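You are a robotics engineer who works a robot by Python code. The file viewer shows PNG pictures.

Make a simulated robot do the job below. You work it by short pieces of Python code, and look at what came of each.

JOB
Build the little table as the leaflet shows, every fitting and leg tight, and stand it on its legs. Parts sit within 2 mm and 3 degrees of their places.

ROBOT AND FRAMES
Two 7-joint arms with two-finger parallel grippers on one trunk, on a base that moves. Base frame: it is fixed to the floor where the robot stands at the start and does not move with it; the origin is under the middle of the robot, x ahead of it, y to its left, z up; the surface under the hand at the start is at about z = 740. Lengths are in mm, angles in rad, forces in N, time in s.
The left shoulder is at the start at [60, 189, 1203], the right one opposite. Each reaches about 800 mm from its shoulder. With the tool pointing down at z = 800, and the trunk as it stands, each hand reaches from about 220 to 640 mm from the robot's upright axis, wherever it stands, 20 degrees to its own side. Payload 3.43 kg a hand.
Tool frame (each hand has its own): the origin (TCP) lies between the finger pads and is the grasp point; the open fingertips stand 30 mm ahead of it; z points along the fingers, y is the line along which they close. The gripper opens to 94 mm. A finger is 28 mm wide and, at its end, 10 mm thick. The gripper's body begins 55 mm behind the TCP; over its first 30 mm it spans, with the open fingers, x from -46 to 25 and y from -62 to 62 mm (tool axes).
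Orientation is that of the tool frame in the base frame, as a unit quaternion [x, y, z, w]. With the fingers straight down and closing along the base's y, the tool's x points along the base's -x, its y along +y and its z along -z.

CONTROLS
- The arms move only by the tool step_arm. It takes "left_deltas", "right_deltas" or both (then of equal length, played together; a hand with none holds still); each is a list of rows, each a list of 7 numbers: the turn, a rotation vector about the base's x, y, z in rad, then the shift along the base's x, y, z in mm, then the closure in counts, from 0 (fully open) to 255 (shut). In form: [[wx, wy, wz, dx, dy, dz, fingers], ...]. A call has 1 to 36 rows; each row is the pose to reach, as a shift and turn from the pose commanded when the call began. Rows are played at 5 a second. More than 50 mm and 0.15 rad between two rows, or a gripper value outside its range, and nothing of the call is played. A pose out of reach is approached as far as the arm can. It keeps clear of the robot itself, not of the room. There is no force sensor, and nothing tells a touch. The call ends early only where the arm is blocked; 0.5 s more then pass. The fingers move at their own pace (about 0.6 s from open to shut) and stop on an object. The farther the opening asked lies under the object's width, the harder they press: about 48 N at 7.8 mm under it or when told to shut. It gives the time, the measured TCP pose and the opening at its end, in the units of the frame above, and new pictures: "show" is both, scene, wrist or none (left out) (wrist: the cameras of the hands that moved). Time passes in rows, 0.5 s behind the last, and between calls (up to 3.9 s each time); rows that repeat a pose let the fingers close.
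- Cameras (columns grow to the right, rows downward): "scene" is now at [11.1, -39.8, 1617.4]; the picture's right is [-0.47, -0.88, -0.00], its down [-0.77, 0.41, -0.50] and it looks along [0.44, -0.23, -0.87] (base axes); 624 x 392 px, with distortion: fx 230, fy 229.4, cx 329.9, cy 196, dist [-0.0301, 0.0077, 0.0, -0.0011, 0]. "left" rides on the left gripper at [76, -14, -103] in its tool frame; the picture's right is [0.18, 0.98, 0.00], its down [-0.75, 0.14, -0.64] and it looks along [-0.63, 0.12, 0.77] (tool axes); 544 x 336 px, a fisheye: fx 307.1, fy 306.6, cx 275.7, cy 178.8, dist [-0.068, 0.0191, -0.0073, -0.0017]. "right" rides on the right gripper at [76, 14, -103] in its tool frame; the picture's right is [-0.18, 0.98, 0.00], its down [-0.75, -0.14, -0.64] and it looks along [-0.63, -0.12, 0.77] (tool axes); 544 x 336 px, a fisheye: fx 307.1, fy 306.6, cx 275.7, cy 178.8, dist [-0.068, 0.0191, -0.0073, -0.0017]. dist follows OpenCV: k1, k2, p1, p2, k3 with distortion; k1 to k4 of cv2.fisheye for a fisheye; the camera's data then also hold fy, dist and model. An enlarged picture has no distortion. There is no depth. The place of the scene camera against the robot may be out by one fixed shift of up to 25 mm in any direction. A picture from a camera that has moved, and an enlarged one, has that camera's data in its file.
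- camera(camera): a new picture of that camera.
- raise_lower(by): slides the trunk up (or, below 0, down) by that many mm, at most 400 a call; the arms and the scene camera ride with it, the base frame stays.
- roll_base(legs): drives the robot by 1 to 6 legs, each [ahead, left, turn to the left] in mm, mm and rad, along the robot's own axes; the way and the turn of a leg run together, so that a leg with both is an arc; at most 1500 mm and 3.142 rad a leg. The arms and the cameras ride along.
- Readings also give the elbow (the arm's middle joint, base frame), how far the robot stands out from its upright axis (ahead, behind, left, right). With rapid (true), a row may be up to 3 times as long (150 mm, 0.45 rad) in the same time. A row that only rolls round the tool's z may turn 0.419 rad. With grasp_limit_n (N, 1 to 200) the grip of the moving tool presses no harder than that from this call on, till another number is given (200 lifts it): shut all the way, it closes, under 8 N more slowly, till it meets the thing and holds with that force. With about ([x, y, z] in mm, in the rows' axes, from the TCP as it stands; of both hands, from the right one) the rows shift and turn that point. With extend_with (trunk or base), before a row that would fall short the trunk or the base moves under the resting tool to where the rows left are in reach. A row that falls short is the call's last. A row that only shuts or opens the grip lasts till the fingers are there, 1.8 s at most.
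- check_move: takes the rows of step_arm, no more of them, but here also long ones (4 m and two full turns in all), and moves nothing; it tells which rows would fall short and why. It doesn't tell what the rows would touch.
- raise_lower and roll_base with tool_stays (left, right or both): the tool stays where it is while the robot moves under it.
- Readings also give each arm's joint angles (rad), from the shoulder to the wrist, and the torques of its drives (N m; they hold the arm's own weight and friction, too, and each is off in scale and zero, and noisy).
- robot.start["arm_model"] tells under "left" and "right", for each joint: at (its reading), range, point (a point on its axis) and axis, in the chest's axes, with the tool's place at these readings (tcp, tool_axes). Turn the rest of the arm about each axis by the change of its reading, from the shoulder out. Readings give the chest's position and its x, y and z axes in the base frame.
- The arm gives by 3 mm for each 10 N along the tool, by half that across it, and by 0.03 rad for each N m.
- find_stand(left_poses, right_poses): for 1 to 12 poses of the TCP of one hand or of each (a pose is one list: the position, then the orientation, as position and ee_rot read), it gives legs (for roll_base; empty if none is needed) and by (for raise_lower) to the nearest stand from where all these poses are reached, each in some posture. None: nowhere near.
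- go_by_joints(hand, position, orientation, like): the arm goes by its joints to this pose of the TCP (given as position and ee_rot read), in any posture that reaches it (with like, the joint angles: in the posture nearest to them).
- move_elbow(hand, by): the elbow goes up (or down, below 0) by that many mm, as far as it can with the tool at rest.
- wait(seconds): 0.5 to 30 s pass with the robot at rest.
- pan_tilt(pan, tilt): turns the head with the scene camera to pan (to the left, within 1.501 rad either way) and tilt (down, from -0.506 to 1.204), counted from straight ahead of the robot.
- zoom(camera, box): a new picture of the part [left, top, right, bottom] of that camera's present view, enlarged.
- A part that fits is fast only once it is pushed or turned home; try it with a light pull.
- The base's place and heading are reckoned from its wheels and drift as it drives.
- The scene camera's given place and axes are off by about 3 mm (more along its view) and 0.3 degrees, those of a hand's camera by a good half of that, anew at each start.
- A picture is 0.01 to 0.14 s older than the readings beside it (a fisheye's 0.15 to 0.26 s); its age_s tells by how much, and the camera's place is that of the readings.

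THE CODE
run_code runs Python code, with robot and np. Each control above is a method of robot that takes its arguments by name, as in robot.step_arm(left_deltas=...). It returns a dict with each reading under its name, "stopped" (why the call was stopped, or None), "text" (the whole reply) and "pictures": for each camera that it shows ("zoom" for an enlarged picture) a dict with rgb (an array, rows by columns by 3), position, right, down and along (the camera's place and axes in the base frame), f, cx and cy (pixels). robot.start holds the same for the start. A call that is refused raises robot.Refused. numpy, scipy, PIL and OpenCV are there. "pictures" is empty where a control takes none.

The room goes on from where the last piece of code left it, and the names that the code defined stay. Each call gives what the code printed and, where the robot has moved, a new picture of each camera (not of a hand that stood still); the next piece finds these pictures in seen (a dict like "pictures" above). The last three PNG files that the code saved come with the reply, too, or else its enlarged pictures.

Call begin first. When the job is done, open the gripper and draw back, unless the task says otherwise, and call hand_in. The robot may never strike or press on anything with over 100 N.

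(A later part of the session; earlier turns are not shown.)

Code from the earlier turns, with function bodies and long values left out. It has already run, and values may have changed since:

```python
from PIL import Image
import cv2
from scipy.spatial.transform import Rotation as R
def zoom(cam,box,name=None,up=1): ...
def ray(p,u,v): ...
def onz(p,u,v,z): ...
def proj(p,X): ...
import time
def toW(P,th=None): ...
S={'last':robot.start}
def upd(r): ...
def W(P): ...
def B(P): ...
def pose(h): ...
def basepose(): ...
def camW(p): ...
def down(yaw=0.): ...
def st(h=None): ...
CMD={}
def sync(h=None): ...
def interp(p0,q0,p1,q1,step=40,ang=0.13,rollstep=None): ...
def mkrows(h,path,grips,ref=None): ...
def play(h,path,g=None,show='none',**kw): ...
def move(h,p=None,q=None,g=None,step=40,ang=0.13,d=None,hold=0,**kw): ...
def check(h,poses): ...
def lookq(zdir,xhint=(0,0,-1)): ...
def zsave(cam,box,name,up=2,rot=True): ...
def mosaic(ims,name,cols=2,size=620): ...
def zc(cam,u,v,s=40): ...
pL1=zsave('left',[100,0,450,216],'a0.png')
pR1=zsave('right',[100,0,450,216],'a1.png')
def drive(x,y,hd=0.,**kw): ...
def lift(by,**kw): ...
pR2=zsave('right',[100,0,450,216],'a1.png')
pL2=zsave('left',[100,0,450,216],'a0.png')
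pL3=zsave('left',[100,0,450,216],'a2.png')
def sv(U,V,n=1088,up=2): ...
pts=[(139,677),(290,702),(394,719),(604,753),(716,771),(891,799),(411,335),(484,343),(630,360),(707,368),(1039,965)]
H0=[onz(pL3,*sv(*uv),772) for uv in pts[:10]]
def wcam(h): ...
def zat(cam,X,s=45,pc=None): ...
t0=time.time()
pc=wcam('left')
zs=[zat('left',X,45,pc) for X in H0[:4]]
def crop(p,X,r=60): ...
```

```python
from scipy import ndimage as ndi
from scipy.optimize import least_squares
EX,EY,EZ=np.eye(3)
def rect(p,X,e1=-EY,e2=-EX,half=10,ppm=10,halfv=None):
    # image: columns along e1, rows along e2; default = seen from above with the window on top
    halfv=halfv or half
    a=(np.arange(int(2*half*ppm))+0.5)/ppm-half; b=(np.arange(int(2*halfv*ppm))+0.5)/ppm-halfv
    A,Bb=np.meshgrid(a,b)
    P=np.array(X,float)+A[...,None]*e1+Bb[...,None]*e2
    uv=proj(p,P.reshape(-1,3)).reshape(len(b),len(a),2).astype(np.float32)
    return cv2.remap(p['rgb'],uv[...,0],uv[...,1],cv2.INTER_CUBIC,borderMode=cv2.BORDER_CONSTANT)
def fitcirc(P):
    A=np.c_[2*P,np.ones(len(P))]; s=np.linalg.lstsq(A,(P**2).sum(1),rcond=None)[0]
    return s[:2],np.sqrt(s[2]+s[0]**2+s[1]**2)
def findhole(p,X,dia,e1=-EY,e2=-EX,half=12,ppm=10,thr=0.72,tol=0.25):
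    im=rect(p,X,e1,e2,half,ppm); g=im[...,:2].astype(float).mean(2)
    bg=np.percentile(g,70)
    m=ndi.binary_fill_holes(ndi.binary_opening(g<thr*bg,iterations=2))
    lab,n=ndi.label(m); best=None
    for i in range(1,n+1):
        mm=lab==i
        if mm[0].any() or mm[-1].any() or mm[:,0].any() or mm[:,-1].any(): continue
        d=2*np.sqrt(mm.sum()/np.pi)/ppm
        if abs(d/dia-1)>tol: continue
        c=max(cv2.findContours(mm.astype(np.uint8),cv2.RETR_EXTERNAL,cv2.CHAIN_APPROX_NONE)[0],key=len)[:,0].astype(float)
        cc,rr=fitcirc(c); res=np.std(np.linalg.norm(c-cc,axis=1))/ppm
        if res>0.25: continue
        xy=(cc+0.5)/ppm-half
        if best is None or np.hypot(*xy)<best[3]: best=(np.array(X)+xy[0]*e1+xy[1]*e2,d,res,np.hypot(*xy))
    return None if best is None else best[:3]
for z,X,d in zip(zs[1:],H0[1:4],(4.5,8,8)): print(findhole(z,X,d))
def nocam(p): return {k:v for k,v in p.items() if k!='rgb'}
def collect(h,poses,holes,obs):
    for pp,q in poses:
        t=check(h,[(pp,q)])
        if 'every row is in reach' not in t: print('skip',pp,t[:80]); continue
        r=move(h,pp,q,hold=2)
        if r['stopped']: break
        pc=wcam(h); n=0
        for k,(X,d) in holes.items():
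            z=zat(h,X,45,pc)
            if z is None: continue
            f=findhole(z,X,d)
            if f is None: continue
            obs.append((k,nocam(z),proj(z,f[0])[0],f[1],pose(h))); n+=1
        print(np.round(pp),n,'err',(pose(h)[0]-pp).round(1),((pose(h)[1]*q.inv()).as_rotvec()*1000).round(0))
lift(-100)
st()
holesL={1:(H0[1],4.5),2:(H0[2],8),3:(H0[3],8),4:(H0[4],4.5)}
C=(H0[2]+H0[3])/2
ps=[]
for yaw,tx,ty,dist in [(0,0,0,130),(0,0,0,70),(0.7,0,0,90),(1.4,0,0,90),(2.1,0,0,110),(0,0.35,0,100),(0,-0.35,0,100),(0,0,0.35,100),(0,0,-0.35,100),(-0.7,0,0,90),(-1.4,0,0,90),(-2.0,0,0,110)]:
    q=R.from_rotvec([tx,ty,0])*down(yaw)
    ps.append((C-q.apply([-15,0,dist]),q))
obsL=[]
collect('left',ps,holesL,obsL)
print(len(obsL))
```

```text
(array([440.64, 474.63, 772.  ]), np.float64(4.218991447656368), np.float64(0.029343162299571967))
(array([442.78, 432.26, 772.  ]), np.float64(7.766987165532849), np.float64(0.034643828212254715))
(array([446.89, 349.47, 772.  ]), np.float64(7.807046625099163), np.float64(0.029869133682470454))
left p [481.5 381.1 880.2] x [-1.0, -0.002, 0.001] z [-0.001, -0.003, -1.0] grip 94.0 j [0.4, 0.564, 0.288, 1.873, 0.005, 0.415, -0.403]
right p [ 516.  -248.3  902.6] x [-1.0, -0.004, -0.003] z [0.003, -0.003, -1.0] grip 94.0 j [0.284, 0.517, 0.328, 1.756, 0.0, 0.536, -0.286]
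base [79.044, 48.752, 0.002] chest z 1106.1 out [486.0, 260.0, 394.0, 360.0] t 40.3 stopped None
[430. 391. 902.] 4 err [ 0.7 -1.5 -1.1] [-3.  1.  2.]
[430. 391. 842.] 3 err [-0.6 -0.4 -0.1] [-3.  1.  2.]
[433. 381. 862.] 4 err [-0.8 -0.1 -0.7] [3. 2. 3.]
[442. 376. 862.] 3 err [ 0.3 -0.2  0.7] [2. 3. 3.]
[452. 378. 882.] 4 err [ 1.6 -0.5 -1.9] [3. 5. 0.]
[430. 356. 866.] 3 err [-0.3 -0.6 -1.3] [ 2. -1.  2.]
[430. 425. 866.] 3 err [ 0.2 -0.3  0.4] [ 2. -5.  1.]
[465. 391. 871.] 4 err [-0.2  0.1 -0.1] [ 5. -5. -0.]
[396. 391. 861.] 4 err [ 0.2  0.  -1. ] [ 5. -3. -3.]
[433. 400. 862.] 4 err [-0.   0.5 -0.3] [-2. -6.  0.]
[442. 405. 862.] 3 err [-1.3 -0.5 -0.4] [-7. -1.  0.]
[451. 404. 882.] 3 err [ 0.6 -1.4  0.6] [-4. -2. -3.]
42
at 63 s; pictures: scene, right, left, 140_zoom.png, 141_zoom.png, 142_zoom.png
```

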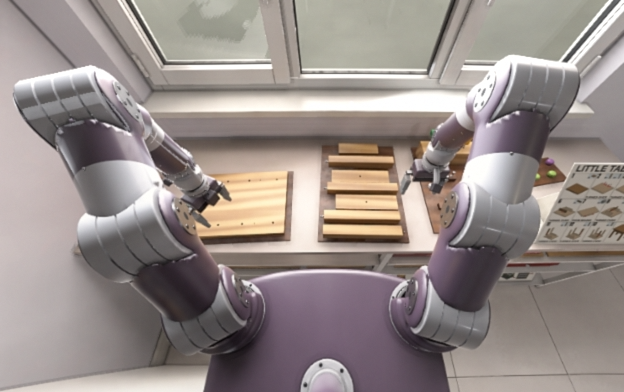

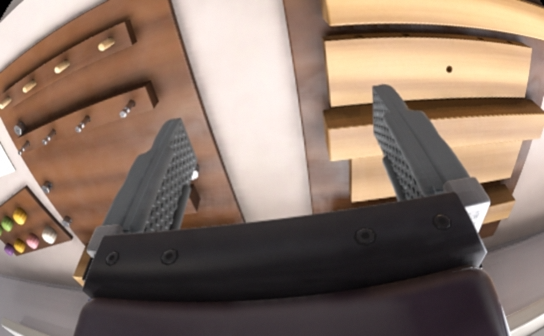

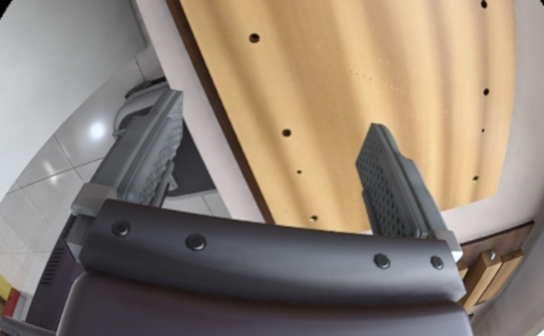

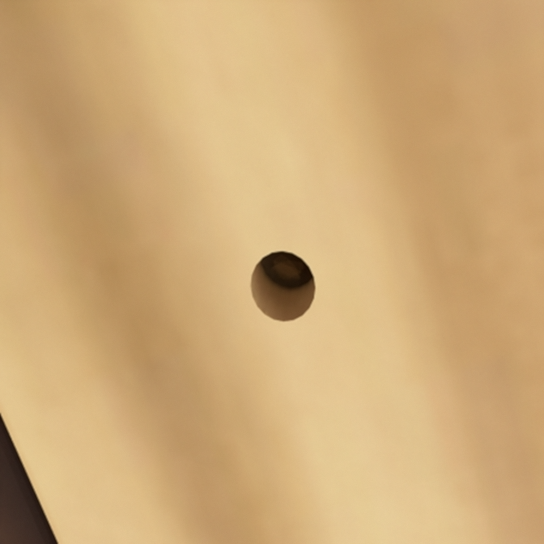

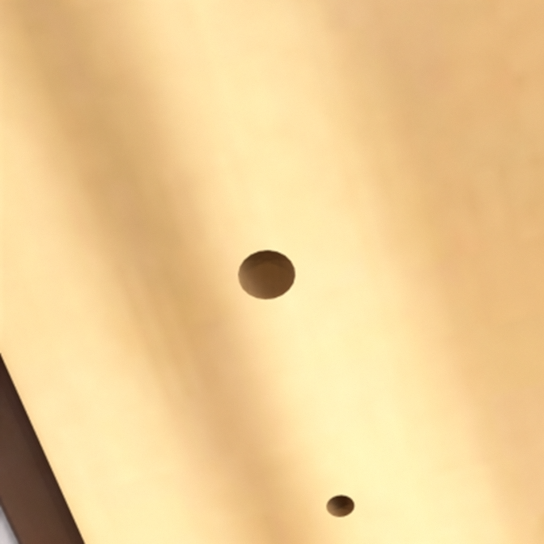

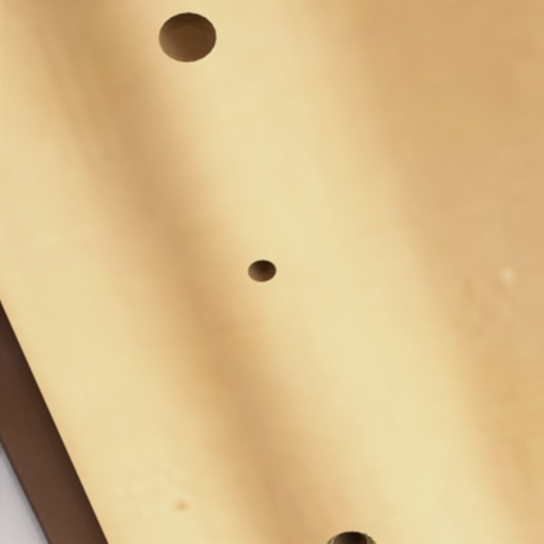

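```python
def corr(p,x):
    M=np.stack([p['right'],p['down'],p['along']],1)
    U,_,Vt=np.linalg.svd(M); M=U@Vt
    M2=M@R.from_rotvec(x[3:6]).as_matrix()
    q=dict(p); q['position']=p['position']+M@x[:3]; q['right'],q['down'],q['along']=M2.T
    return q
def ba(obs,holes,verbose=True):
    keys=sorted({o[0] for o in obs})
    x0=np.r_[np.zeros(6),np.concatenate([holes[k][0] for k in keys])]
    def res(x):
        out=[]
        for k,p,uv,d,_ in obs:
            X=x[6+3*keys.index(k):][:3]; q=corr(p,x)
            out.append((proj(q,X)[0]-uv)/p['f']*((X-q['position'])@q['along']))
        return np.r_[np.concatenate(out),x[:3]/2*0.3,x[3:6]/0.003*0.3]
    s=least_squares(res,x0); rr=s.fun[:-6].reshape(-1,2)
    cov=np.linalg.inv(s.jac.T@s.jac)*rr.var()
    print('cal',s.x[:3],s.x[3:6]*1000,'sd',np.sqrt(np.diag(cov))[:3],np.sqrt(np.diag(cov))[3:6]*1000,'rms',rr.std())
    if verbose: print(np.c_[[o[0] for o in obs],rr].round(2).tolist())
    return s.x[:6],{k:s.x[6+3*i:9+3*i] for i,k in enumerate(keys)}
xl,HL=ba(obsL,holesL); print(HL)
print([np.linalg.norm(HL[k+1]-HL[k]) for k in (1,2,3)],[round(o[3],2) for o in obsL])
# camera-in-tool from readings
A=[];Q=[]
for k,p,uv,d,(tp,tq) in obsL:
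    A.append(tq.inv().apply(p['position']-tp)); Q.append((tq.inv()*R.from_matrix(np.stack([p['right'],p['down'],p['along']],1))).as_quat())
A=np.array(A); print(A.mean(0),A.std(0)); Qm=R.from_quat(Q).mean(); print(Qm.as_matrix().round(4).tolist(),(R.from_quat(Q)*Qm.inv()).as_rotvec().std(0)*1000)
Image.new('RGB',(8,8)).save('n.png')
```

```text
cal [ 0.37 -0.62 -0.35] [-0.49 -3.72  3.91] sd [1.01 1.06 2.71] [4.   4.94 5.38] rms 0.660038059973346
[[1.0, 0.3, 0.13], [2.0, 0.37, 0.07], [3.0, 0.43, 0.17], [4.0, 0.53, 0.14], [2.0, 0.19, 0.52], [3.0, 0.51, 0.42], [4.0, 0.68, 0.31], [1.0, 0.22, 0.21], [2.0, 0.18, 0.08], [3.0, 0.48, 0.27], [4.0, 0.75, 0.39], [1.0, -0.68, 0.25], [2.0, -0.52, 0.08], [3.0, -0.01, 0.1], [1.0, 0.15, -0.25], [2.0, 0.08, -0.61], [3.0, 0.24, -0.87], [4.0, 0.31, -0.9], [1.0, 0.38, -0.66], [2.0, 0.15, -0.77], [3.0, 0.15, -0.56], [2.0, 0.99, 0.56], [3.0, 0.97, 0.3], [4.0, 0.87, 0.05], [1.0, -1.7, -0.35], [2.0, -1.72, -0.25], [3.0, -1.78, -0.29], [4.0, -1.72, -0.4], [1.0, -0.58, 0.99], [2.0, -0.28, 0.61], [3.0, -0.13, 0.57], [4.0, -0.07, 0.5], [1.0, 0.61, -1.18], [2.0, 0.48, -1.25], [3.0, 0.06, -1.0], [4.0, -0.14, -0.97], [2.0, 0.72, 0.78], [3.0, 0.6, 0.71], [4.0, 0.41, 0.61], [2.0, -1.1, 0.66], [3.0, -0.75, 0.43], [4.0, -0.64, 0.37]]
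{1: array([439.81, 474.84, 771.  ]), 2: array([441.76, 432.5 , 770.24]), 3: array([445.24, 349.1 , 770.14]), 4: array([446.94, 306.49, 770.17])}
[np.float64(42.39099840820443), np.float64(83.47207792430937), np.float64(42.6487238147626)] [np.float64(4.25), np.float64(7.79), np.float64(7.8), np.float64(4.25), np.float64(7.79), np.float64(7.79), np.float64(4.2), np.float64(4.25), np.float64(7.79), np.float64(7.82), np.float64(4.28), np.float64(4.21), np.float64(7.72), np.float64(7.79), np.float64(4.18), np.float64(7.67), np.float64(7.74), np.float64(4.21), np.float64(4.24), np.float64(7.77), np.float64(7.78), np.float64(7.76), np.float64(7.76), np.float64(4.24), np.float64(4.24), np.float64(7.77), np.float64(7.81), np.float64(4.21), np.float64(4.23), np.float64(7.76), np.float64(7.73), np.float64(4.21), np.float64(4.23), np.float64(7.77), np.float64(7.75), np.float64(4.23), np.float64(7.77), np.float64(7.75), np.float64(4.21), np.float64(7.74), np.float64(7.75), np.float64(4.2)]
[  76.5   -14.2  -101.74] [1.06 1.2  0.72]
[[0.1838, -0.7536, -0.6311], [0.983, 0.1412, 0.1177], [0.0004, -0.642, 0.7667]] [1.83 0.94 1.6 ]
at 63 s; pictures: n.png
```

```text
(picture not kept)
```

```python
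Rc=Qm.as_matrix(); tc=A.mean(0)
def withpose(p,tp,tq,h='left'):
    q=dict(p); q['position']=tp+tq.apply(tc); q['right'],q['down'],q['along']=(tq.as_matrix()@Rc).T; return q
def near(tp): return min(ps,key=lambda a:np.linalg.norm(a[0]-tp[0])+100*(a[1]*tp[1].inv()).magnitude())
o2=[(k,withpose(p,*tp),uv,d,tp) for k,p,uv,d,tp in obsL]; ba(o2,holesL,False)
o3=[(k,withpose(p,*near(tp)),uv,d,tp) for k,p,uv,d,tp in obsL]; ba(o3,holesL,False)
for i in range(3):
    r=upd(robot.wait(seconds=1.0)); c=robot.camera(camera='left'); pc=camW(c['pictures']['left'])
    print(pose('left')[0],r['left_ee_rot'],pc['position'],pose('left')[1].inv().apply(pc['position']-pose('left')[0]),r['left_joint angles'],r['left_joint torques'],r['chest position'])
print(c.keys(),c['text'])
Image.new('RGB',(8,8)).save('n.png')
```

```text
cal [-1.05  0.54  2.68] [2.77 2.23 4.3 ] sd [0.84 0.88 2.29] [3.38 4.14 4.55] rms 0.5553927923284058
cal [ 0.28 -0.77  1.87] [-4.81 -2.51  2.  ] sd [0.67 0.69 1.82] [2.67 3.29 3.62] rms 0.4411520638347059
[451.5  402.92 882.4 ] [0.965, 0.261, -0.002, 0.002] [469.26 478.13 983.  ] [  75.28  -14.89 -101.01] [0.494, 0.497, 0.323, 1.929, 0.014, 0.393, -2.512] [-0.53, -9.2, -8.62, -2.32, -0.02, -0.43, -0.02] [95.2, -7.8, 1102.3]
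[451.5  402.92 882.4 ] [0.965, 0.261, -0.002, 0.002] [469.2  478.21 983.  ] [  75.33  -14.97 -101.01] [0.494, 0.497, 0.323, 1.929, 0.014, 0.393, -2.512] [-0.38, -9.41, -8.39, -2.5, 0.08, -0.46, -0.04] [95.2, -7.8, 1102.3]
[451.5  402.92 882.4 ] [0.965, 0.261, -0.002, 0.002] [469.2  478.21 983.  ] [  75.33  -14.97 -101.01] [0.494, 0.497, 0.323, 1.929, 0.014, 0.393, -2.512] [-0.41, -9.49, -8.66, -2.38, 0.06, -0.4, -0.02] [95.2, -7.8, 1102.3]
dict_keys(['stopped', 'text', 'taken', 'pictures']) taken
at 66 s; pictures: scene, n.png
```

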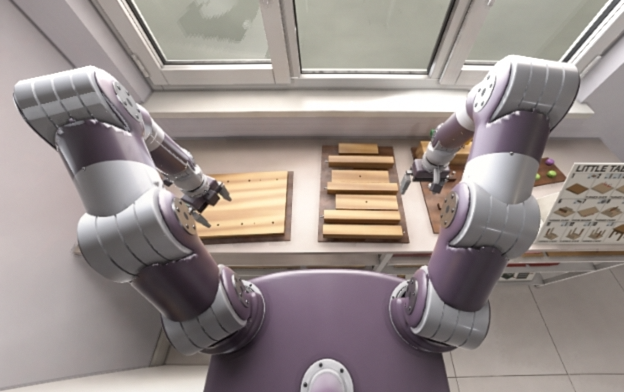

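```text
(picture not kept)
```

```python
def tri(views):
    A=np.zeros((3,3)); b=np.zeros(3); rs=[]
    for p,uv in views:
        o,d=ray(p,*uv); M=np.eye(3)-np.outer(d,d); A+=M; b+=M@o; rs.append((o,M))
    X=np.linalg.solve(A,b); return X,max(np.linalg.norm(M@(X-o)) for o,M in rs)
def T2(pa,a,pb_,b_): 
    X,e=tri([(pa,sv(*a)),(pb_,sv(*b_))]); return X.round(1).tolist(),round(e,1)
print('screw heads',T2(pR1,(446,617),pR2,(464,357)),T2(pR1,(583,588),pR2,(570,341)))
print('screw strip',T2(pR1,(411,671),pR2,(437,407)),T2(pR1,(627,622),pR2,(604,381)))
print('cams',T2(pR1,(400,738),pR2,(428,451)),T2(pR1,(928,660),pR2,(838,411)),T2(pR1,(1034,960),pR2,(898,585)))
print('bolts',T2(pR1,(497,1049),pR2,(499,601)),T2(pR1,(676,996),pR2,(627,577)),T2(pR1,(843,945),pR2,(751,553)),T2(pR1,(1000,898),pR2,(869,530)))
print('bolt strip',T2(pR1,(440,1001),pR2,(458,606)),T2(pR1,(1037,925),pR2,(900,563)))
print('rack foot',T2(pR1,(356,509),pR2,(391,317)))
print('dowels',[onz(pR2,*sv(*uv),775).round(0) for uv in [(524,776),(667,742),(802,713),(931,684)]])
print('rail near',T2(pL1,(349,839),pL2,(422,480)),T2(pL1,(281,1069),pL2,(383,598)),T2(pL1,(993,1009),pL2,(886,568)),T2(pL1,(643,1037),pL2,(637,582)))
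print('rail far',T2(pL1,(407,531),pL2,(455,305)),T2(pL1,(632,645),pL2,(630,372)))
print('leg3',T2(pL1,(307,677),pL2,(386,379)),T2(pL1,(270,775),pL2,(363,431)),T2(pL1,(1030,970),pL2,(909,530)))
print('leg4',T2(pL1,(415,400),pL2,(458,216)),T2(pL1,(396,459),pL2,(444,254)),T2(pL1,(407,488),pL2,(452,287)))
Image.new('RGB',(8,8)).save('n.png')
```

```text
screw heads ([658.3, -386.1, 788.8], np.float64(1.1)) ([658.3, -447.8, 789.2], np.float64(1.2))
screw strip ([647.1, -366.1, 759.3], np.float64(1.4)) ([648.5, -468.3, 756.9], np.float64(1.0))
cams ([623.1, -358.1, 752.1], np.float64(1.3)) ([605.4, -602.9, 751.3], np.float64(0.6)) ([504.5, -584.9, 752.2], np.float64(1.1))
bolts ([525.1, -386.6, 778.1], np.float64(1.1)) ([525.1, -447.6, 777.4], np.float64(0.8)) ([525.5, -509.3, 776.9], np.float64(0.9)) ([525.7, -570.8, 776.9], np.float64(0.8))
bolt strip ([537.3, -365.6, 743.9], np.float64(1.3)) ([513.5, -590.0, 755.8], np.float64(0.6))
rack foot ([741.4, -339.5, 736.6], np.float64(1.3))
dowels [array([ 457., -388.,  775.]), array([ 458., -448.,  775.]), array([ 458., -506.,  775.]), array([ 458., -566.,  775.])]
rail near ([570.5, 17.2, 767.1], np.float64(0.5)) ([510.5, 17.8, 767.7], np.float64(0.6)) ([565.7, -211.4, 767.6], np.float64(0.2)) ([538.4, -96.5, 767.7], np.float64(0.3))
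rail far ([691.0, 32.2, 764.4], np.float64(0.8)) ([657.9, -82.0, 765.9], np.float64(0.3))
leg3 ([617.7, 49.5, 782.6], np.float64(0.5)) ([583.4, 49.7, 784.7], np.float64(0.2)) ([577.5, -216.4, 786.3], np.float64(0.1))
leg4 ([757.1, 46.1, 778.8], np.float64(0.7)) ([722.2, 46.3, 776.5], np.float64(0.4)) ([720.6, 44.1, 746.9], np.float64(1.0))
at 66 s; pictures: n.png
```

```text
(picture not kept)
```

```python
def blank(): Image.new('RGB',(8,8)).save('n.png')
def collect(h,poses,holes,obs):
    for pp,q in poses:
        r=move(h,pp,q,hold=2)
        if r['stopped']: break
        pc=wcam(h); n=0
        for k,(X,d) in holes.items():
            z=zat(h,X,45,pc)
            if z is None: continue
            f=findhole(z,X,d)
            if f is None: continue
            obs.append((k,nocam(z),proj(z,f[0])[0],f[1],pose(h),CMD[h])); n+=1
        print(n,end=' ')
obsL=[(k,p,uv,d,tp,near(tp)) for k,p,uv,d,tp in obsL]
holesL={k:(HL[k],holesL[k][1]) for k in HL}
h2={k:holesL[k] for k in (2,3)}
ps2=[(HL[3]+[0,0,52],down(y)) for y in (-2.2,-1.6,-1.0,-0.4,0.2,0.8,1.4,2.0,2.6,2.3,1.7,1.1,0.5,-0.1,-0.7,-1.3,-1.9)]
collect('left',ps2,h2,obsL)
ps3=[(HL[3]+[0,0,150],down(y)) for y in (-2.0,-1.0,0,1.0,2.0,2.6,1.5,0.5,-0.5,0)]
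collect('left',ps3,h2,obsL)
blank()
```

```text
1 1 2 2 1 2 2 2 1 2 2 2 1 2 2 1 1 1 1 2 2 2 2 2 2 2 2
at 111 s; pictures: scene, left, n.png
```

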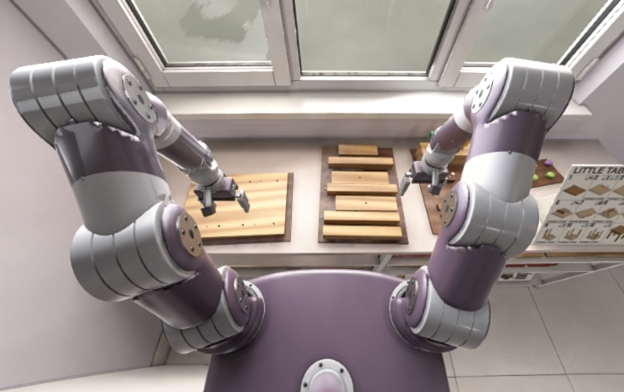

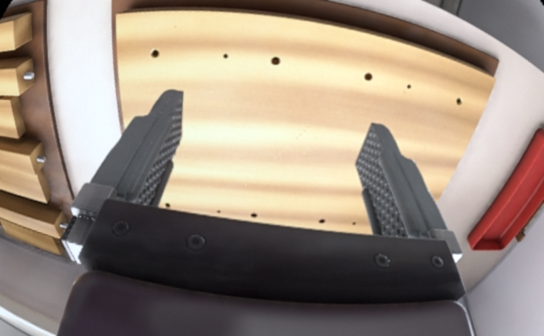

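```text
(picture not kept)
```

```python
def blend(p,tp,cm,w):
    M=np.stack([p['right'],p['down'],p['along']],1); qc=R.from_matrix(M@Rc.T); pcx=p['position']-qc.apply(tc)
    P=w[0]*cm[0]+w[1]*tp[0]+w[2]*pcx
    rv=w[4]*(tp[1]*cm[1].inv()).as_rotvec()+w[5]*(qc*cm[1].inv()).as_rotvec()
    return P,R.from_rotvec(rv)*cm[1]
for w in [(1,0,0,1,0,0),(0,1,0,0,1,0),(0,0,1,0,0,1),(.5,.25,.25,.5,.25,.25),(.34,.33,.33,.34,.33,.33),(.6,.2,.2,.2,.4,.4),(.6,.4,0,.2,.8,0),(.6,0,.4,.2,0,.8),(0,.5,.5,0,.5,.5)]:
    o=[(k,withpose(p,*blend(p,tp,cm,w)),uv,d,tp) for k,p,uv,d,tp,cm in obsL]
    print(w,end=' '); x,Hh=ba(o,holesL,False)
    print('    hole3',Hh[3])
D=np.array([np.r_[tp[0]-cm[0],blend(p,tp,cm,(0,0,1,0,0,1))[0]-cm[0],1000*(tp[1]*cm[1].inv()).as_rotvec(),1000*(blend(p,tp,cm,(0,0,1,0,0,1))[1]*cm[1].inv()).as_rotvec()] for k,p,uv,d,tp,cm in obsL if k==3])
print(D.mean(0),D.std(0)); print([round(np.corrcoef(D[:,i],D[:,i+3])[0,1],2) for i in (0,1,2,6,7,8)])
blank()
```

```text
(1, 0, 0, 1, 0, 0) cal [ 0.41  0.44 -2.18] [-4.28  0.58 -3.66] sd [0.35 0.42 0.61] [1.53 1.92 2.1 ] rms 0.49660226755686127
    hole3 [447.38 349.81 771.78]
(0, 1, 0, 0, 1, 0) cal [ 0.04  0.96 -1.74] [-1.05  0.25 -0.63] sd [0.46 0.55 0.81] [2.   2.52 2.77] rms 0.6535861219682358
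    hole3 [447.3  349.19 771.04]
(0, 0, 1, 0, 0, 1) cal [ 1.09  0.78 -1.93] [ 3.24 -2.7  -4.61] sd [0.49 0.58 0.86] [2.13 2.69 2.92] rms 0.6926589335053305
    hole3 [445.83 348.99 770.44]
(0.5, 0.25, 0.25, 0.5, 0.25, 0.25) cal [ 0.48  0.64 -2.  ] [-1.6  -0.29 -3.15] sd [0.29 0.34 0.5 ] [1.24 1.56 1.71] rms 0.40323654471531034
    hole3 [446.97 349.45 771.24]
(0.34, 0.33, 0.33, 0.34, 0.33, 0.33) cal [ 0.51  0.71 -1.94] [-0.74 -0.58 -2.99] sd [0.3  0.35 0.52] [1.3  1.63 1.78] rms 0.4212473514845126
    hole3 [446.84 349.34 771.07]
(0.6, 0.2, 0.2, 0.2, 0.4, 0.4) cal [ 0.51  0.68 -1.82] [-0.74 -0.42 -3.87] sd [0.31 0.37 0.54] [1.34 1.68 1.84] rms 0.43468926411448483
    hole3 [447.01 349.55 771.28]
(0.6, 0.4, 0, 0.2, 0.8, 0) cal [ 0.29  0.7  -1.76] [-1.65  0.24 -3.08] sd [0.33 0.39 0.58] [1.44 1.82 1.99] rms 0.47026199105408045
    hole3 [447.3  349.58 771.4 ]
(0.6, 0, 0.4, 0.2, 0, 0.8) cal [ 0.73  0.67 -1.88] [ 0.17 -1.1  -4.65] sd [0.34 0.4  0.59] [1.46 1.84 2.01] rms 0.4734276353124254
    hole3 [446.72 349.51 771.18]
(0, 0.5, 0.5, 0, 0.5, 0.5) cal [ 0.56  0.86 -1.83] [ 1.09 -1.21 -2.64] sd [0.37 0.44 0.65] [1.61 2.03 2.22] rms 0.5256321980113545
    hole3 [446.57 349.09 770.73]
[-0.05 -0.57 -0.64 -1.25 -0.86 -0.23  1.25  0.34 -0.2   1.54  0.06  0.21] [0.59 0.69 0.77 0.93 0.85 0.72 3.65 3.63 2.75 3.47 3.9  2.4 ]
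[np.float64(0.04), np.float64(0.26), np.float64(0.31), np.float64(0.92), np.float64(0.93), np.float64(0.8)]
at 111 s; pictures: n.png
```

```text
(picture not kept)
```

```python
HE={}
xx=np.array([0.5,0.65,-2.0,-1.3e-3,-0.4e-3,-3.2e-3])
HE['left']=dict(t0=tc.copy(),R0=Rc.copy(),t=tc+Rc@xx[:3],R=Rc@R.from_rotvec(xx[3:]).as_matrix())
Rr=Rc*np.array([[-1,1,1],[1,-1,-1],[-1,1,1]])
HE['right']=dict(t0=tc*[1,-1,1],R0=Rr,t=tc*[1,-1,1],R=Rr)
print(HE['left']['t'],Rr,np.linalg.det(Rr))
def best(h,p=None,free=True):
    tp=pose(h); cm=CMD[h]; he=HE[h]
    if p is not None:
        qc=R.from_matrix(np.stack([p['right'],p['down'],p['along']],1)@he['R0'].T); pcx=p['position']-qc.apply(he['t0'])
    else: pcx,qc=tp
    P=0.5*(tp[0]+pcx); rv=0.5*(qc*tp[1].inv()).as_rotvec(); q=R.from_rotvec(rv)*tp[1]
    if free and np.linalg.norm(P-cm[0])<3.5:
        P=0.5*(P+cm[0]); q=R.from_rotvec(0.25*(cm[1]*q.inv()).as_rotvec())*q
    return P,q
def setcam(h,p,tp,tq):
    he=HE[h]; q=dict(p); q['position']=tp+tq.apply(he['t']); q['right'],q['down'],q['along']=(tq.as_matrix()@he['R']).T; q['tool']=(tp,tq); return q
def toolcam(h,p): return setcam(h,p,np.zeros(3),R.identity())
def cam(h,free=True):
    p=wcam(h)
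    return p if h=='scene' else setcam(h,p,*best(h,p,free))
def look(h,X,s=45,pc=None,free=True):
    pc=pc or cam(h,free); z=zat(h,X,s,pc)
    if z is None or h=='scene': return z
    return setcam(h,z,*pc['tool'])
def T(h,v,pc=None):
    tp,tq=pc['tool'] if pc else best(h); return tp+tq.apply(np.array(v,float))
def draw(p,pts=(),lines=(),up=2,rot=False,col=(255,0,0)):
    im=cv2.resize(p['rgb'],None,fx=up,fy=up,interpolation=cv2.INTER_CUBIC)
    f=lambda X:tuple(int(round(c)) for c in (proj(p,X)[0]+0.5)*up-0.5)
    for X in pts: cv2.drawMarker(im,f(X),col,cv2.MARKER_CROSS,9,1)
    for L in lines:
        for a,b_ in zip(L[:-1],L[1:]): cv2.line(im,f(a),f(b_),(0,255,0),1,cv2.LINE_AA)
    return Image.fromarray(im[::-1,::-1].copy() if rot else im)
def grip(h,w=None,g=None,n=4,**kw):
    if g is None: g=float(np.clip((94-w)/94*255,0,255))
    r=play(h,[CMD[h]]*n,g,**kw); return r[h+'_grip_width']
print(grip('left',12))
pc=cam('left'); z=look('left',T('left',[0,0,15],pc),70,pc)
w=S['last']['left_grip_width']/2
draw(z,[T('left',[0,0,zz],pc) for zz in (0,10,20,30)],[[T('left',v,pc) for v in [(14,s*w,0),(14,s*w,30),(-14,s*w,30),(-14,s*w,0)]] for s in (1,-1)],rot=True).save('a0.png')
```

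```text
[  77.36  -13.85 -103.69] [[-0.18 -0.75 -0.63]
 [ 0.98 -0.14 -0.12]
 [-0.   -0.64  0.77]] 1.000000000000001
11.9
at 113 s; pictures: scene, left, a0.png
```

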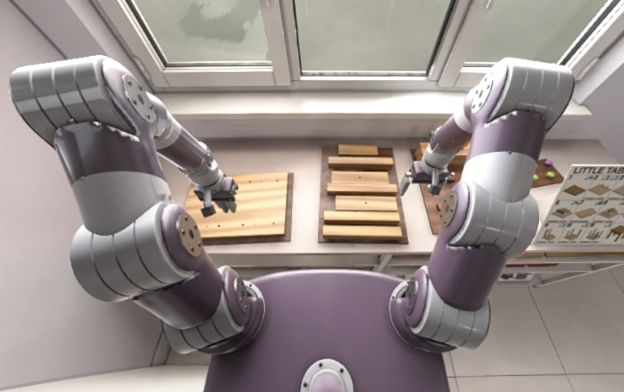

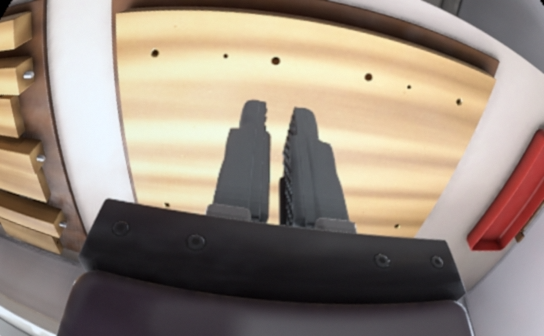

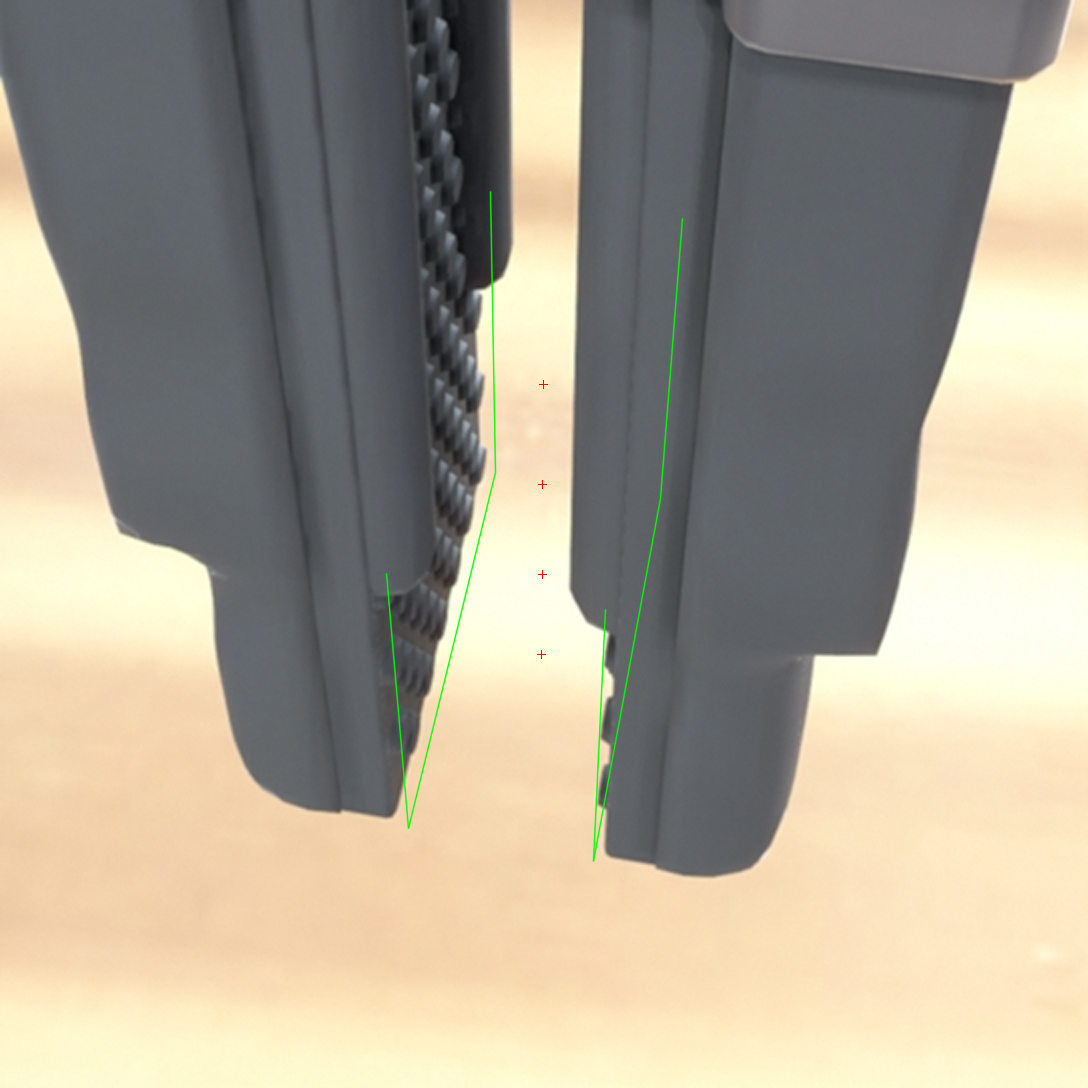

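```python
def rel(x,y,z):
    b=basepose(); return np.r_[b[:2],0]+R.from_euler('z',b[2]).apply([x,y,z])
move('right',d=[0,0,90])
move('right',rel(300,-380,990),down(-0.4))
move('right',rel(150,-450,980),down(-0.9))
move('left',rel(400,200,960),down(0),g=150)
st()
drive(60,-600,0)
move('left',[470,-440,880],down(0))
st()
pc=cam('left'); z=look('left',[490,-430,770],110,pc); draw(z,rot=True).save('a0.png'); zA=z
```

```text
left p [477.3 247.  960.6] x [-1.0, -0.004, -0.004] z [0.004, 0.001, -1.0] grip 38.9 j [0.033, 0.243, 0.386, 1.937, -0.005, 0.574, -0.026]
right p [ 229.5 -403.6  979. ] x [-0.622, 0.783, 0.003] z [-0.002, 0.002, -1.0] grip 94.0 j [1.25, 0.202, 0.129, 2.306, 0.0, 0.506, -0.346]
base [79.044, 48.752, 0.002] chest z 1110.0 out [443.0, 260.0, 256.0, 504.0] t 118.6 stopped None
left p [ 471.5 -441.4  881.4] x [-1.0, -0.002, -0.001] z [0.001, 0.003, -1.0] grip 38.9 j [-0.108, 0.445, 0.469, 1.831, -0.002, 0.394, 0.093]
right p [  218.9 -1047.6   979.5] x [-0.631, 0.776, 0.006] z [-0.003, 0.005, -1.0] grip 94.0 j [1.248, 0.202, 0.129, 2.306, 0.0, 0.506, -0.344]
base [62.678, -597.169, 0.011] chest z 1110.9 out [457.0, 259.0, 260.0, 504.0] t 123.5 stopped None
at 123 s; pictures: scene, right, left, a0.png
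```

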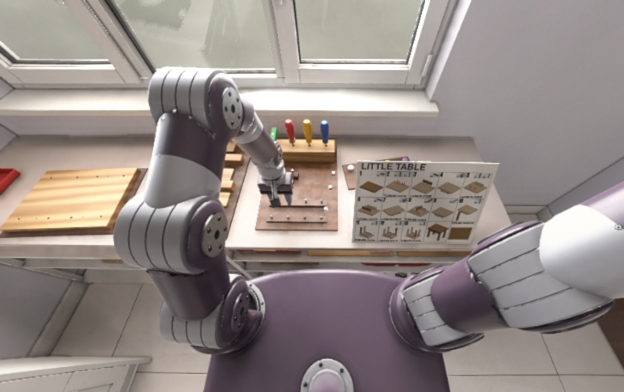

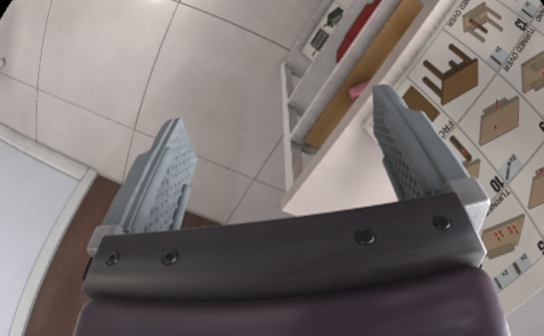

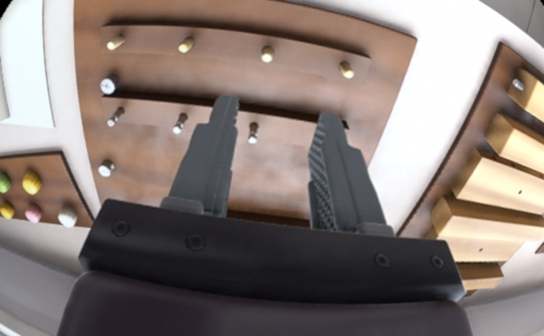

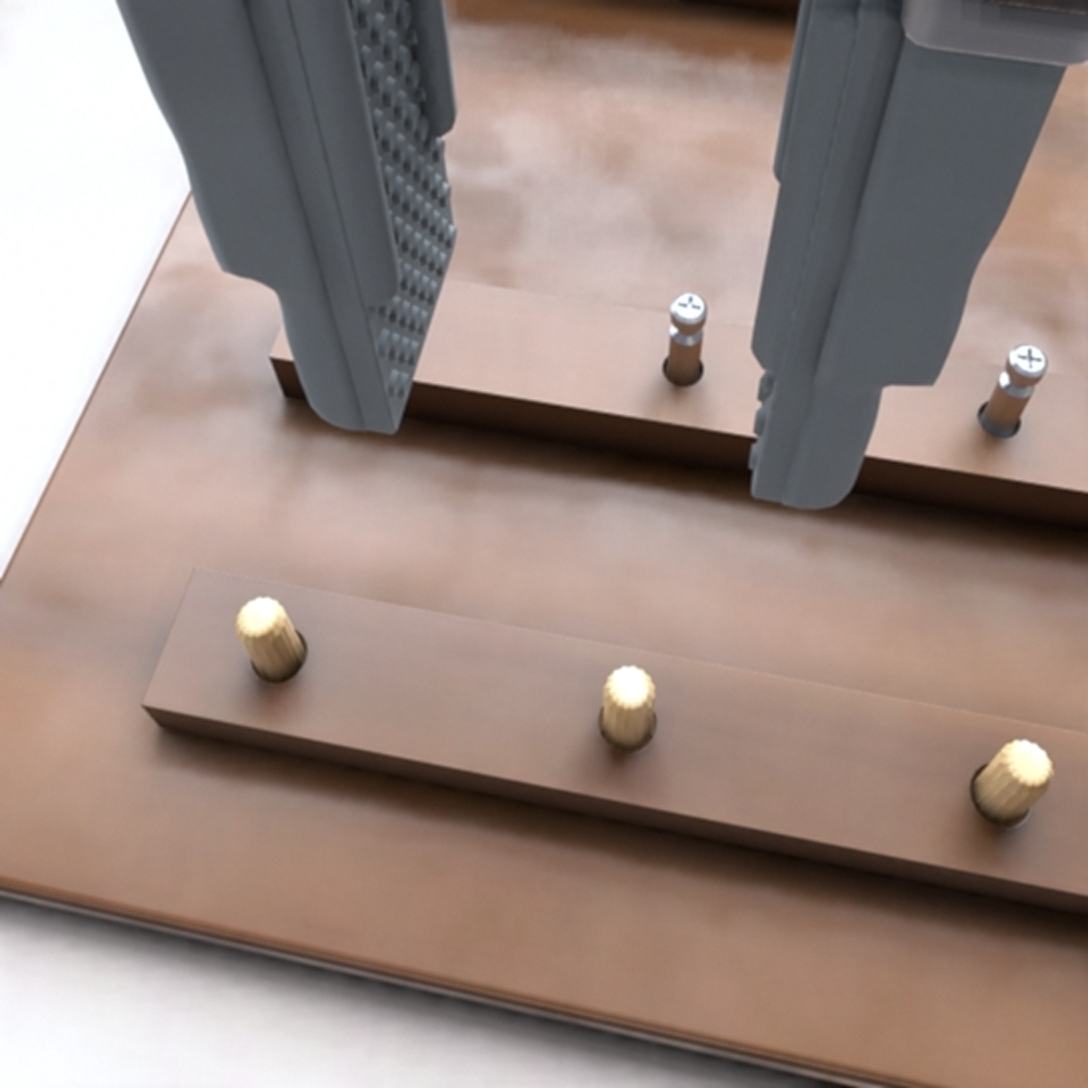

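```python
move('left',[470,-400,850],R.from_euler('x',-0.5)*down(-1.57),g=0,hold=2)
pc=cam('left'); zB=look('left',[485,-445,765],90,pc); draw(zB,rot=True).save('a0.png')
move('left',[430,-445,850],down(0),g=0,hold=2)
move('left',[420,-445,830],R.from_euler('y',-0.5)*down(0),g=0,hold=2)
pc=cam('left'); zC=look('left',[490,-445,765],70,pc); draw(zC,rot=True).save('a1.png')
```

```text
at 133 s; pictures: scene, left, a0.png, a1.png
```

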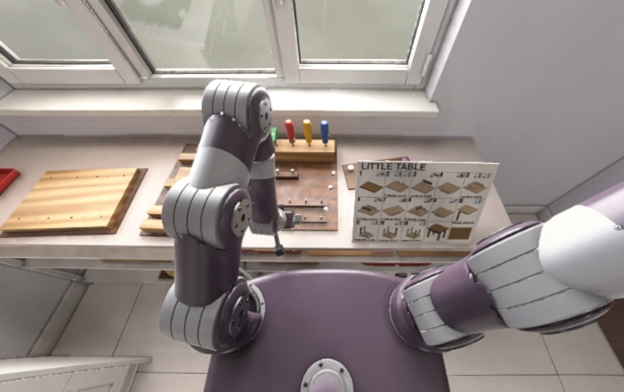

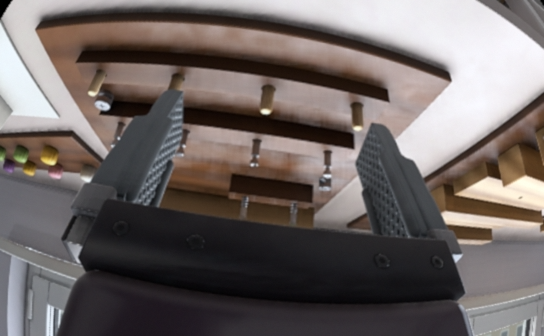

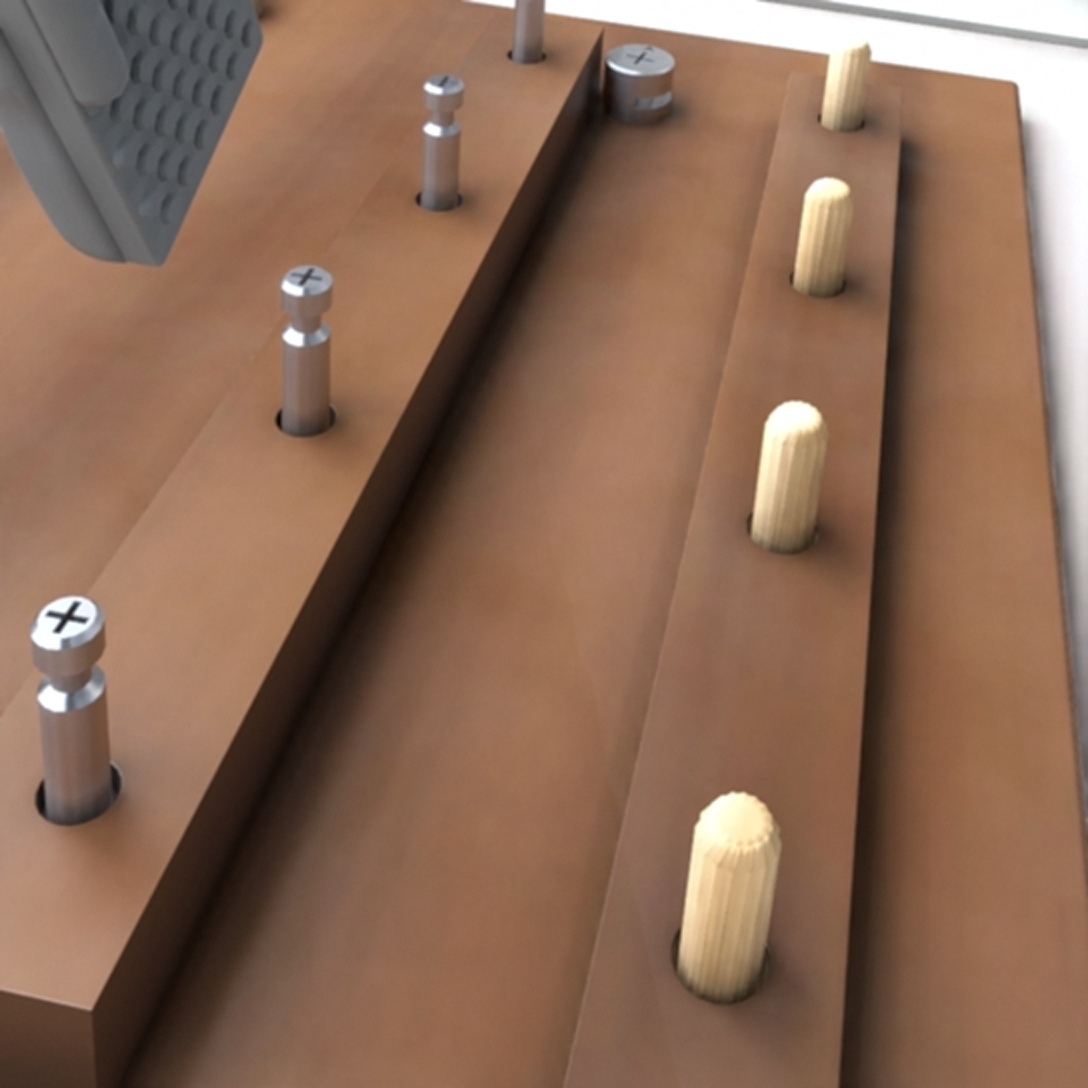

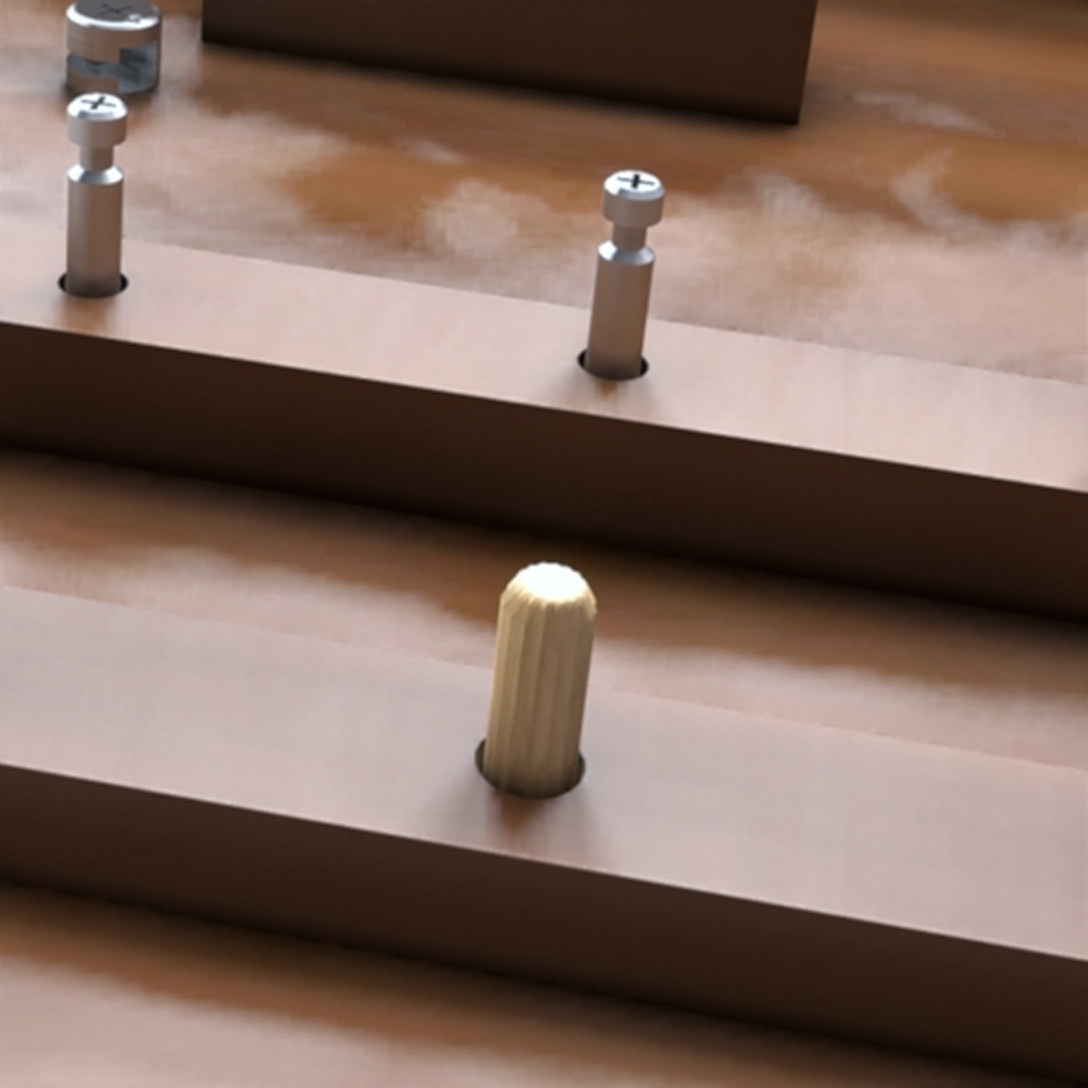

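```python
def TT(*vs):
    X,e=tri([(p,sv(*uv)) for p,uv in vs]); print(X.round(1),round(float(e),2)); return X
print('dowel1 top');D1=TT((zA,(260,615)),(zB,(737,820)))
print('dowel2 top');D2=TT((zA,(630,685)),(zB,(796,418)),(zC,(549,582)))
print('dowel3 top');D3=TT((zA,(1028,760)),(zB,(828,188)))
print('dowel2 hole');TT((zA,(627,722)),(zB,(783,528)),(zC,(530,764)))
print('bolt1 top');B1=TT((zB,(67,617)),(zC,(97,104)))
print('bolt2 top');B2=TT((zA,(689,305)),(zB,(306,277)),(zC,(634,182)))
print('bolt3 top');B3=TT((zA,(1029,358)),(zB,(444,81)))
print('bolt2 hole');TT((zA,(683,368)),(zB,(305,419)),(zC,(613,363)))
print('strip corner');TT((zA,(270,358)),(zB,(92,1010)))
print('strip foot',onz(zA,*sv(285,397),744),onz(zA,*sv(270,358),759))
print('bolt dia',60/2/zC['f']*((B2-zC['position'])@zC['along']),'dowel dia',98/2/zC['f']*((D2-zC['position'])@zC['along']))
blank()
```

```text
dowel1 top
[ 457.1 -389.3  779.4] 0.15
dowel2 top
[ 457.4 -448.8  779.7] 0.35
dowel3 top
[ 457.8 -508.8  779.4] 0.06
dowel2 hole
[ 457. -449.  762.] 0.22
bolt1 top
[ 521.6 -388.7  788.3] 0.22
bolt2 top
[ 521.9 -448.5  788.2] 0.4
bolt3 top
[ 522.2 -508.5  787.8] 0.13
bolt2 hole
[ 522.  -448.7  766. ] 0.51
strip corner
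[ 509.5 -369.2  765.4] 0.16
strip foot [ 512.36 -367.16  744.  ] [ 512.74 -366.7   759.  ]
bolt dia 6.458426005971721 dowel dia 8.064503571113129
at 133 s; pictures: n.png
```

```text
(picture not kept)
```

```python
move('left',[457.1,-389.3,840],down(0),g=(94-26)/94*255)
move('left',[457.1,-389.3,798],step=15,hold=2)
def circle(C,r,n=(0,0,1),k=32):
    n=np.array(n,float); n/=np.linalg.norm(n); a=np.cross(n,[1,0,0] if abs(n[0])<0.9 else [0,1,0]); a/=np.linalg.norm(a); b_=np.cross(n,a)
    return [np.array(C)+r*(np.cos(t)*a+np.sin(t)*b_) for t in np.linspace(0,2*np.pi,k+1)]
def handview(h,zs=(18,30),name='a0.png',s=45,zc=25,lines=(),size=700,free=True):
    pc=cam(h,free); z=look(h,T(h,[0,0,zc],pc),s,pc)
    im=draw(z,[T(h,[0,0,zz],pc) for zz in zs],lines,rot=True)
    if name: im.resize((size,size),Image.LANCZOS).save(name)
    z['im']=im
    return z
z=handview('left',(18.5,36),lines=[circle(D1,2.8)]); st('left')
```

```text
left p [ 457.3 -390.1  799.6] x [-1.0, 0.003, -0.007] z [0.007, 0.004, -1.0] grip 25.5 j [0.04, 0.935, 0.0, 2.114, -0.019, 0.086, -0.042]
at 135 s; pictures: scene, left, a0.png
```

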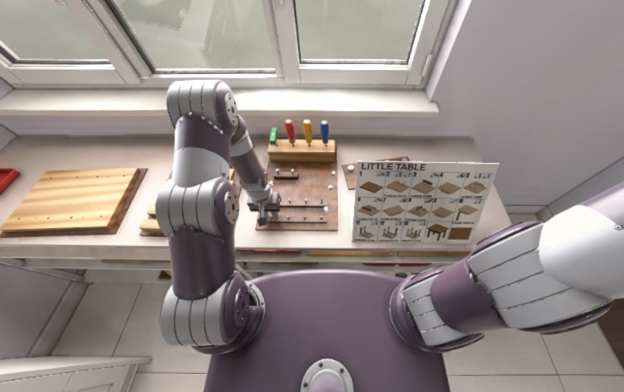

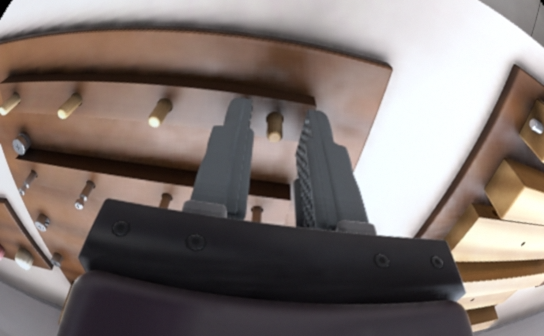

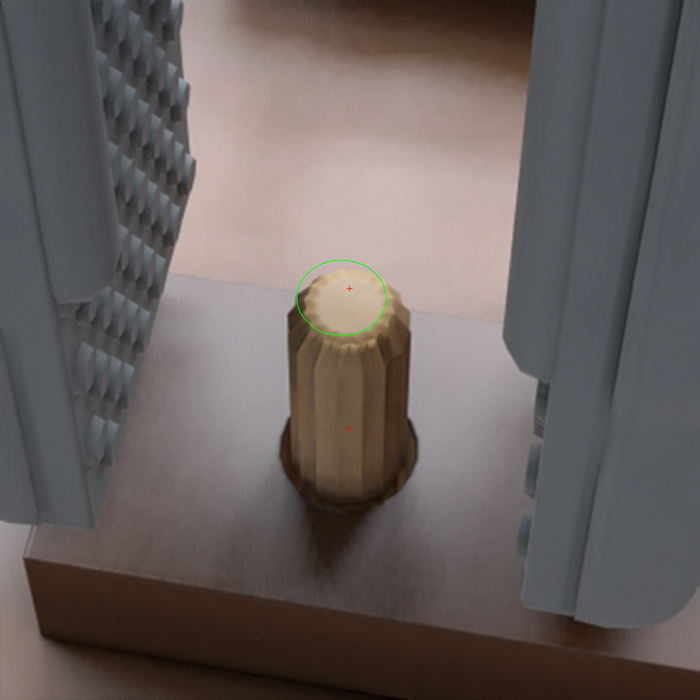

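```python
print(grip('left',g=255,n=5))
z1=handview('left',(18.5,36),name=None); st('left')
move('left',d=[0,0,30],step=8); move('left',d=[0,0,70])
z2=handview('left',(18.5,36,50),name=None,zc=35); st('left')
mosaic([z1['im'],z2['im']],'a0.png')
```

```text
6.2
left p [ 457.7 -390.2  799.4] x [-1.0, 0.003, -0.007] z [0.007, 0.004, -1.0] grip 6.2 j [0.04, 0.937, -0.002, 2.11, -0.026, 0.089, -0.035]
left p [ 456.8 -391.6  897.9] x [-1.0, 0.003, -0.007] z [0.007, 0.004, -1.0] grip 6.2 j [0.037, 0.665, -0.068, 2.215, -0.007, 0.325, -0.051]
at 139 s; pictures: scene, left, a0.png
```

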